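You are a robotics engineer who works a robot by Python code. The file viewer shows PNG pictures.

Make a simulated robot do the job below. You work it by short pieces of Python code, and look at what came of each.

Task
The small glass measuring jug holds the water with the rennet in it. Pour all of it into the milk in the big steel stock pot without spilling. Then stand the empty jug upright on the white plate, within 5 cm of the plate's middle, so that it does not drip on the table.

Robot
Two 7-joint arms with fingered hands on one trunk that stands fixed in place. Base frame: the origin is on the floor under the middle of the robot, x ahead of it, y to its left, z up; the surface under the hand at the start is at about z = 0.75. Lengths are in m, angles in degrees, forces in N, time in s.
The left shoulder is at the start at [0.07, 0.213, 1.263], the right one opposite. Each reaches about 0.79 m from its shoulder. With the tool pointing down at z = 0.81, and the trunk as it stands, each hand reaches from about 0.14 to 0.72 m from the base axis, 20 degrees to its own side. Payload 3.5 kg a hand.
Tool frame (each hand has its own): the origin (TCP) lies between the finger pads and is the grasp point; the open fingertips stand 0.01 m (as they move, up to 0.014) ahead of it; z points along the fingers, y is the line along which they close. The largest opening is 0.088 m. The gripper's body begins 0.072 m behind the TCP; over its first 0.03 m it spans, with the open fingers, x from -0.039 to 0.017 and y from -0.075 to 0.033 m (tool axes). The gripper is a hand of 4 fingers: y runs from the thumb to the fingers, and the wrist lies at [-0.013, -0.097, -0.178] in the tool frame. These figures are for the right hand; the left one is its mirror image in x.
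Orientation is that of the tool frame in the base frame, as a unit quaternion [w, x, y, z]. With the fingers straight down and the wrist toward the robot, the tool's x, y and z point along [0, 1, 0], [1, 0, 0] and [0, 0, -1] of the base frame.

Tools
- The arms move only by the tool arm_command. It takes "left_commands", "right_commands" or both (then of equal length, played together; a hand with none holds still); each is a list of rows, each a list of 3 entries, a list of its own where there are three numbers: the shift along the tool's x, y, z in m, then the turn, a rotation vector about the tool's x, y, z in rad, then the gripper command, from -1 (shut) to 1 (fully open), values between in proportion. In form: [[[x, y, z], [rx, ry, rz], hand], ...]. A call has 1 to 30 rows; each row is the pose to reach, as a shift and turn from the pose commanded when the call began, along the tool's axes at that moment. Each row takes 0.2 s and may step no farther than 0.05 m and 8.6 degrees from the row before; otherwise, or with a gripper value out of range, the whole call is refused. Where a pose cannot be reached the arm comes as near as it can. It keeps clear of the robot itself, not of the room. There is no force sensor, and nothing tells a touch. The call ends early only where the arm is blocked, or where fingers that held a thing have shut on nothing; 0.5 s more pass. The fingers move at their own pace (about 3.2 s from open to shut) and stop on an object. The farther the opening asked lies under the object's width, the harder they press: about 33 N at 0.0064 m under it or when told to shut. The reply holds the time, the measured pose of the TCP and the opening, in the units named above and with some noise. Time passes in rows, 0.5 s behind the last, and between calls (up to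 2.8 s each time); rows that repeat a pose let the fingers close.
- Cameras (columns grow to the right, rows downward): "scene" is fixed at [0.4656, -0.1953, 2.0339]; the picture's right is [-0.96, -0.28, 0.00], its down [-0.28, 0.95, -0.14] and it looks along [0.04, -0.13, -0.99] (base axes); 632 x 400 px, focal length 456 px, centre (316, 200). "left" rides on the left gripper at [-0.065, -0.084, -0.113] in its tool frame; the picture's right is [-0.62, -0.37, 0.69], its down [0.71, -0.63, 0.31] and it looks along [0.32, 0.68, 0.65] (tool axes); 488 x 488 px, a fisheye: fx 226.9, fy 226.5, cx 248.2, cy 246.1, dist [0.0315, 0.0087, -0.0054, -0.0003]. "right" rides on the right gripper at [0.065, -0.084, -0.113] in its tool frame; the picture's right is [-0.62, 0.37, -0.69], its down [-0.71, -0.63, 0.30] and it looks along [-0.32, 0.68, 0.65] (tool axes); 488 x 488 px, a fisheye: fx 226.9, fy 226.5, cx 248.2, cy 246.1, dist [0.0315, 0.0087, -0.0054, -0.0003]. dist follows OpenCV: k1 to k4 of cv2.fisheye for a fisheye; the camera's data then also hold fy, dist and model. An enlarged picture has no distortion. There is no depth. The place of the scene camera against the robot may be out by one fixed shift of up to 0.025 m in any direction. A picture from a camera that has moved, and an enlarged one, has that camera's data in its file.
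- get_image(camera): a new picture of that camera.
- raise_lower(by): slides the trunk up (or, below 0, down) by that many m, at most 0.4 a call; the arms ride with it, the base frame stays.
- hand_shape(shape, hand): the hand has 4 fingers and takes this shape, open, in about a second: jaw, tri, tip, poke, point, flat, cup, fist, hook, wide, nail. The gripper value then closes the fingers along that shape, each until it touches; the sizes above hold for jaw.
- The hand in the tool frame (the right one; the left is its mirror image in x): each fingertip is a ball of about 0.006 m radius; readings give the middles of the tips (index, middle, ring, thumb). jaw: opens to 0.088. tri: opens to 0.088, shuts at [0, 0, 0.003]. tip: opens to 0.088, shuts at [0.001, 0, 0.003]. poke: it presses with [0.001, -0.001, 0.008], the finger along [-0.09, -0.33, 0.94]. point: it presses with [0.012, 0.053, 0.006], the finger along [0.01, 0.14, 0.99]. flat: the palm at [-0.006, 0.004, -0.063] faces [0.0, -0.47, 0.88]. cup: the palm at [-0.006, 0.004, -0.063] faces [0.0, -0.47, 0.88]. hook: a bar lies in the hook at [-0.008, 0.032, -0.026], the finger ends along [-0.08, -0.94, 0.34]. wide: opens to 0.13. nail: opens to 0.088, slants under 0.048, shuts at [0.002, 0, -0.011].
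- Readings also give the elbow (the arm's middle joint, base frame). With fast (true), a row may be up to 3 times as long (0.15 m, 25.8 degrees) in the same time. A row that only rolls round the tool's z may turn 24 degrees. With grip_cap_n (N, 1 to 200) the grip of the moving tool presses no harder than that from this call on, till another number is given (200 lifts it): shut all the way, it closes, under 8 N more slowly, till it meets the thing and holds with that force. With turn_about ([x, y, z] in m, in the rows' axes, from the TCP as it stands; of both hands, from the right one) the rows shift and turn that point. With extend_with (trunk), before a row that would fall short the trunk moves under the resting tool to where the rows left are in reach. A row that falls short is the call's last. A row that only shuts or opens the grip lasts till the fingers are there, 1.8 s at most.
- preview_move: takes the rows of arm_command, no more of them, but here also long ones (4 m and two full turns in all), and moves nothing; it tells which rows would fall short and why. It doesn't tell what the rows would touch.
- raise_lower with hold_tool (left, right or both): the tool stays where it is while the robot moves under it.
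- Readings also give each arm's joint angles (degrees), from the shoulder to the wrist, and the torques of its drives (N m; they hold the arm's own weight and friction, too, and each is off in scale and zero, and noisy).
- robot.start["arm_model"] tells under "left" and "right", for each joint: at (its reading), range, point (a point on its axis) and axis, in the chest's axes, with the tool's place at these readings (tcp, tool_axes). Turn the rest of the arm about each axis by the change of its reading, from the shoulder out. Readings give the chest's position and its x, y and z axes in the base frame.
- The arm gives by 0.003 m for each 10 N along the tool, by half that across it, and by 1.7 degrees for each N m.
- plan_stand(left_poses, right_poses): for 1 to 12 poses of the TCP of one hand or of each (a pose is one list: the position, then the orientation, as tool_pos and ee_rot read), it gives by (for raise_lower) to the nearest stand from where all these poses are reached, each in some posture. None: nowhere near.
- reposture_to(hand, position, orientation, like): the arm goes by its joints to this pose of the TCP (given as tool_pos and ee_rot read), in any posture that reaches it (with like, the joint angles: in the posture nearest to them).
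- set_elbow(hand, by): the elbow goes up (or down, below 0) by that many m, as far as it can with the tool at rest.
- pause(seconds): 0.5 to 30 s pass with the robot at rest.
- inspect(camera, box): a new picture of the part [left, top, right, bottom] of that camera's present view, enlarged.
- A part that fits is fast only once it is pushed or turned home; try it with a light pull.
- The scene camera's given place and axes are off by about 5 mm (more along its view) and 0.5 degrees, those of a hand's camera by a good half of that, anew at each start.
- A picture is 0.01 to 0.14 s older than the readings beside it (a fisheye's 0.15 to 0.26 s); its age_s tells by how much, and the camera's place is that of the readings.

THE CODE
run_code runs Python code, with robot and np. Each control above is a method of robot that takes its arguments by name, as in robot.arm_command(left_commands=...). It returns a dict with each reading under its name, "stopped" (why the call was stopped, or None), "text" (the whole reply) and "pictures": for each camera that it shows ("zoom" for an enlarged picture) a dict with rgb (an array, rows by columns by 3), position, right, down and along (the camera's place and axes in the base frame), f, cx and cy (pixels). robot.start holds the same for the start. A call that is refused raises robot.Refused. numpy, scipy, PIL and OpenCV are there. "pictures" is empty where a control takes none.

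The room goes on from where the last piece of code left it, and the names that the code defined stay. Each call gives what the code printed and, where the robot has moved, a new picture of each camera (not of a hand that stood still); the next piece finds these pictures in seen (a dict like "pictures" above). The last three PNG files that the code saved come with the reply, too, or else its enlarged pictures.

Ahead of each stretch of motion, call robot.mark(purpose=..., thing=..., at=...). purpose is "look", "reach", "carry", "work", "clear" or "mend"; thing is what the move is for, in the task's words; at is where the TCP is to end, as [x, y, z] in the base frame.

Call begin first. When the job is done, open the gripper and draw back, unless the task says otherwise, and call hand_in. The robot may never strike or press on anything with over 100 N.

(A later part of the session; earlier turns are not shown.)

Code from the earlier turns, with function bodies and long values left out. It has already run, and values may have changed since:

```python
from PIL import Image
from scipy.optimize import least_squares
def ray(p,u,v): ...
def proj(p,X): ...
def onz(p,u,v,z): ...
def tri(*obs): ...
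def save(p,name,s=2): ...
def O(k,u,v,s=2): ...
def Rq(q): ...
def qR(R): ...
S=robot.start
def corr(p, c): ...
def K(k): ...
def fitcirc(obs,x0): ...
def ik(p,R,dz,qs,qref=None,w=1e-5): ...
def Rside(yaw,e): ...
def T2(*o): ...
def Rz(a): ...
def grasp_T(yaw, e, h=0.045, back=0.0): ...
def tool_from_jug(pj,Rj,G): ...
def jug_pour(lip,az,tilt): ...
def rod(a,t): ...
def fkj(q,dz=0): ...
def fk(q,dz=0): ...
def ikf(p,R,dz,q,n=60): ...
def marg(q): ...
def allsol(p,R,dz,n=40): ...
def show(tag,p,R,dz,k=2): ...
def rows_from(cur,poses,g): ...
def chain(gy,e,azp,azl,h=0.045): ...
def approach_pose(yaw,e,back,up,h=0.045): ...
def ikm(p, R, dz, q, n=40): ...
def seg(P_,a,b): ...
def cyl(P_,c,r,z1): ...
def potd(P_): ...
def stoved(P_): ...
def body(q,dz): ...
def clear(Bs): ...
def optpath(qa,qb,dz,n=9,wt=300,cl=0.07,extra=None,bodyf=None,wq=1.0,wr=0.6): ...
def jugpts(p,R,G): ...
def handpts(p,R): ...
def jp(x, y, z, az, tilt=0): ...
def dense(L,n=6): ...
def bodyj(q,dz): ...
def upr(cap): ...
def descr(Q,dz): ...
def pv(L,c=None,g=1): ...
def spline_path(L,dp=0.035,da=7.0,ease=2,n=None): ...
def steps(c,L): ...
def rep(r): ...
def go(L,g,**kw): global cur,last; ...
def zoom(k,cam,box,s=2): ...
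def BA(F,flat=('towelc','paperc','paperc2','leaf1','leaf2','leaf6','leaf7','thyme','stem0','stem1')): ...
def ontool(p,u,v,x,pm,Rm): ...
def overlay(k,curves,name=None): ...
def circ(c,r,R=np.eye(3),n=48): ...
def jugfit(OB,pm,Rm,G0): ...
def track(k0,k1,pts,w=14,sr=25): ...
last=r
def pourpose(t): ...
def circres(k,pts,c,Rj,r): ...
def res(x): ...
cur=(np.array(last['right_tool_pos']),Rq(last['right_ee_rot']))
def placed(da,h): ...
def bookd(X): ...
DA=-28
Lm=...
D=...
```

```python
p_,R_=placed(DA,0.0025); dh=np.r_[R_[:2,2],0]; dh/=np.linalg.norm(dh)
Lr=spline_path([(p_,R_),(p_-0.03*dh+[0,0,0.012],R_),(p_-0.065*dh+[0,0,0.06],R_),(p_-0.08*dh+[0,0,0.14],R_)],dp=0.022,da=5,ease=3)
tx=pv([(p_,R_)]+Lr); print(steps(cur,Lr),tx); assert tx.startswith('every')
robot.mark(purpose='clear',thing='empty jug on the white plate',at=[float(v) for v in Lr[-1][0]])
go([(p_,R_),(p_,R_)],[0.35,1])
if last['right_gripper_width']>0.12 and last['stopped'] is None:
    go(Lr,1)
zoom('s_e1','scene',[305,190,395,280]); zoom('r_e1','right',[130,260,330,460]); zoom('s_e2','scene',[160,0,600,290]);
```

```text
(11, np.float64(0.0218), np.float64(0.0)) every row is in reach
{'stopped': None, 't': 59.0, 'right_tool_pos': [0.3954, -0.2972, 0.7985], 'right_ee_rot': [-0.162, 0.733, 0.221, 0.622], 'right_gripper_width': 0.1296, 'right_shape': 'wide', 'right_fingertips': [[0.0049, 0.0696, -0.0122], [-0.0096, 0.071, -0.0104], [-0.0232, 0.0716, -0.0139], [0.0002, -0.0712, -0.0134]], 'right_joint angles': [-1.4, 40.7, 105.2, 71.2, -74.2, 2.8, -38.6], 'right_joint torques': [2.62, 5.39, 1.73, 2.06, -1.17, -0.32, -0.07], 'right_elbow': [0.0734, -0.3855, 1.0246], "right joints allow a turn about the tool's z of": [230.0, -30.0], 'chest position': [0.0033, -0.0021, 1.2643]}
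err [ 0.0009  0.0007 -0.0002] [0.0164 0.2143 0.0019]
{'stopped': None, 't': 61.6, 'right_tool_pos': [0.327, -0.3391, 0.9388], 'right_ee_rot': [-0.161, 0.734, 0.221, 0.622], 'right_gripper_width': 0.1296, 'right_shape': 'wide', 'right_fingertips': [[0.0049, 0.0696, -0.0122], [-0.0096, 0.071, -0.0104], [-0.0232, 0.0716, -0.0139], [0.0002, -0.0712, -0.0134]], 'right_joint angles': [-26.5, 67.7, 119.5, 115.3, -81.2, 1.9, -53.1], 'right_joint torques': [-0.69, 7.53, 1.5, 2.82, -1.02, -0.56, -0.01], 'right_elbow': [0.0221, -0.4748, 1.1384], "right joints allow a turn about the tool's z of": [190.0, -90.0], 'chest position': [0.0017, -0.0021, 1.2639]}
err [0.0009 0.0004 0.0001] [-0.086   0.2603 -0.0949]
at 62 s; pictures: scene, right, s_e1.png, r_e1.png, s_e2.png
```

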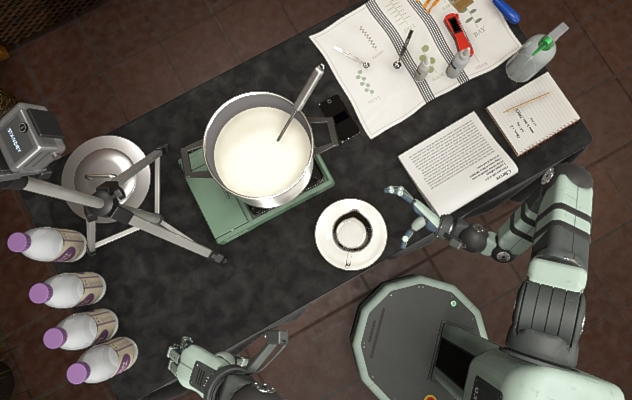

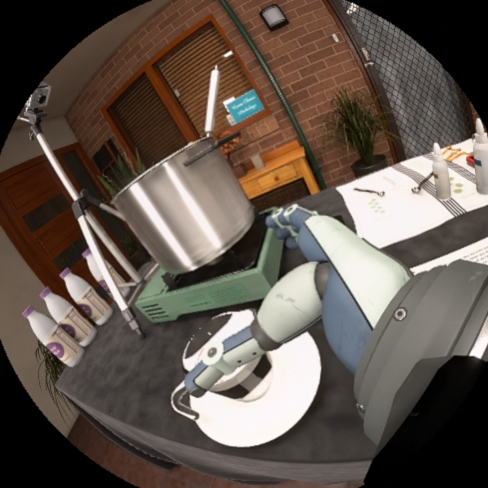

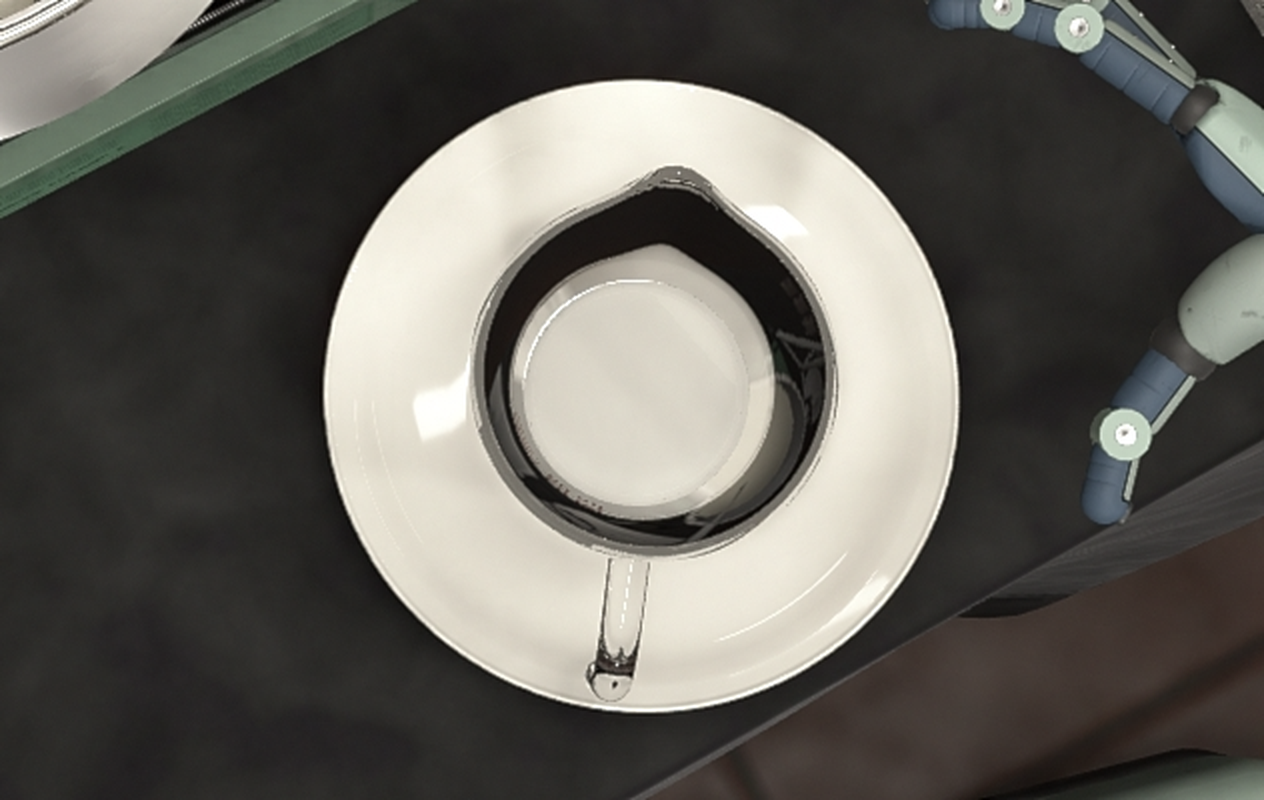

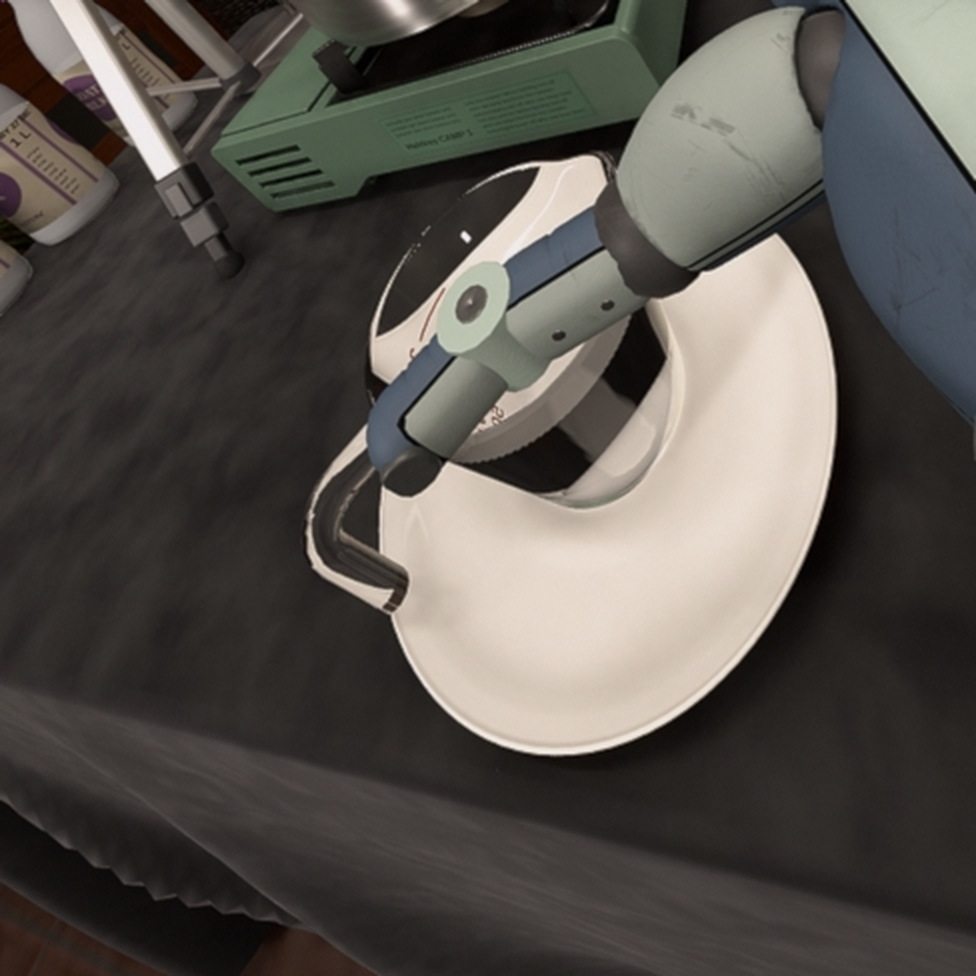

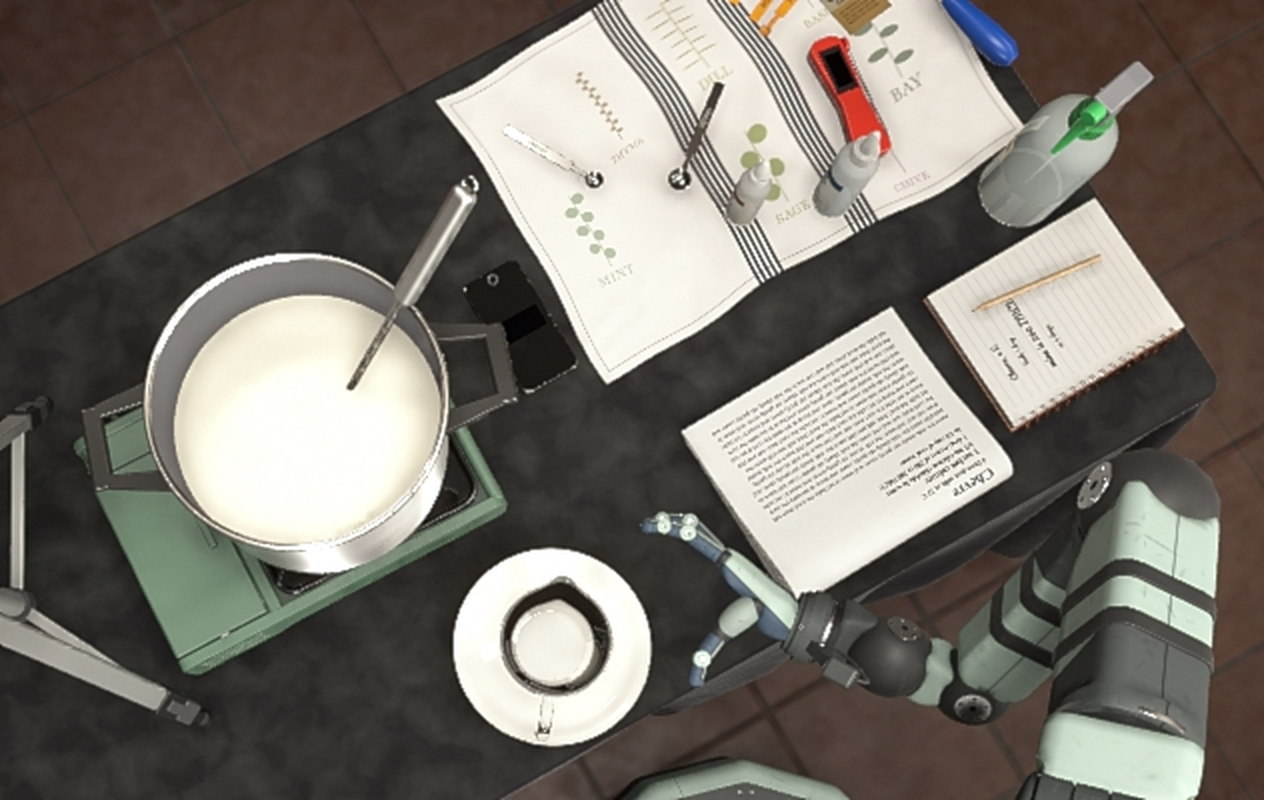

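```python
def c2(pts,z):
    Xs=np.array([onz(K('s_e1'),u/2,v/2,z) for u,v in pts]); return least_squares(lambda x:np.hypot(Xs[:,0]-x[0],Xs[:,1]-x[1])-x[2],[0.4,-0.29,0.05]).x
a=c2([(472,380),(838,378),(655,560),(525,250),(526,508),(785,507)],0.841); b=c2([(324,400),(641,79),(960,400),(641,713)],0.7712)
print(a,b,np.linalg.norm(a[:2]-b[:2]))
now=np.asarray(robot.get_image(camera='scene')['pictures']['scene']['rgb']).astype(float); st=np.asarray(S['pictures']['scene']['rgb']).astype(float)
Image.fromarray(np.clip(3*np.abs(now-st),0,255).astype('uint8')).resize((1264,800)).save('diff.png')
```

```text
[ 0.3993 -0.2935  0.0542] [ 0.3982 -0.2937  0.0996] 0.0011577257793792073
at 62 s; pictures: diff.png
```

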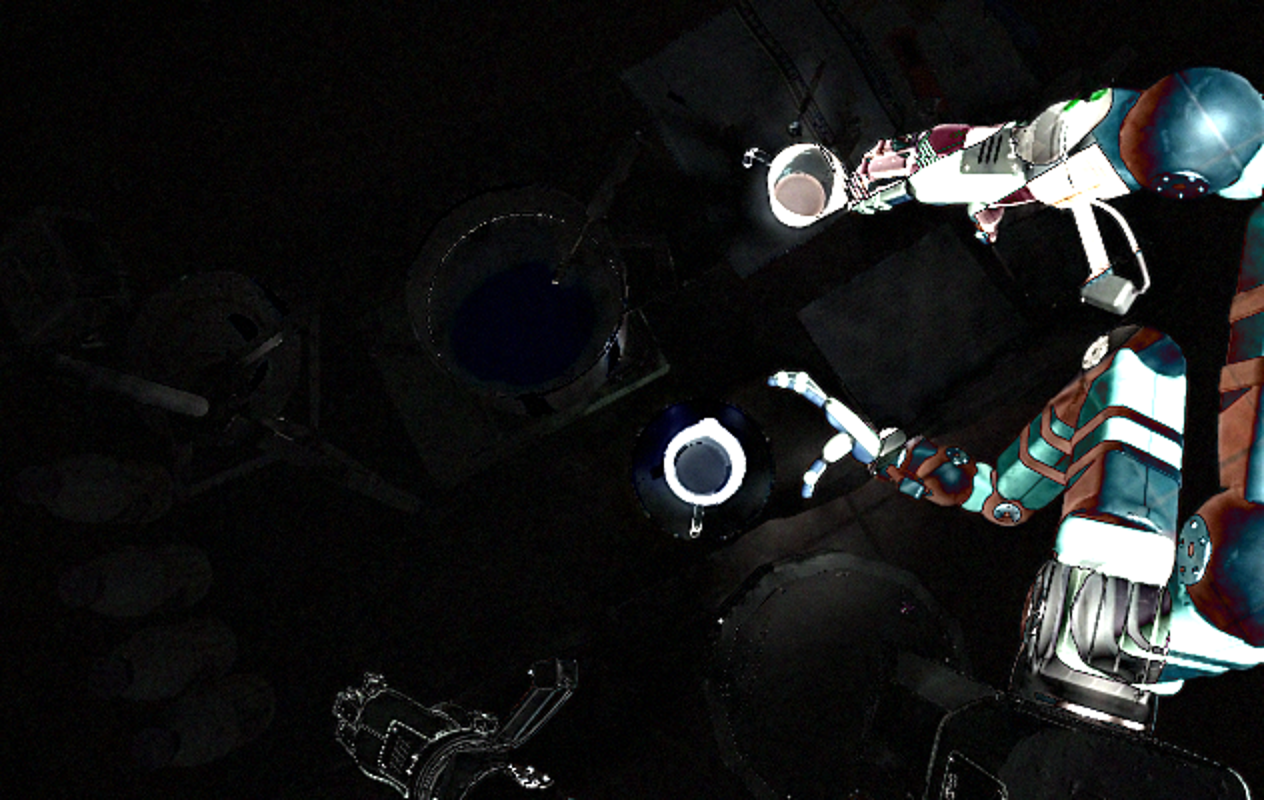

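Request:
hand_in()

```text
Handed in.
```

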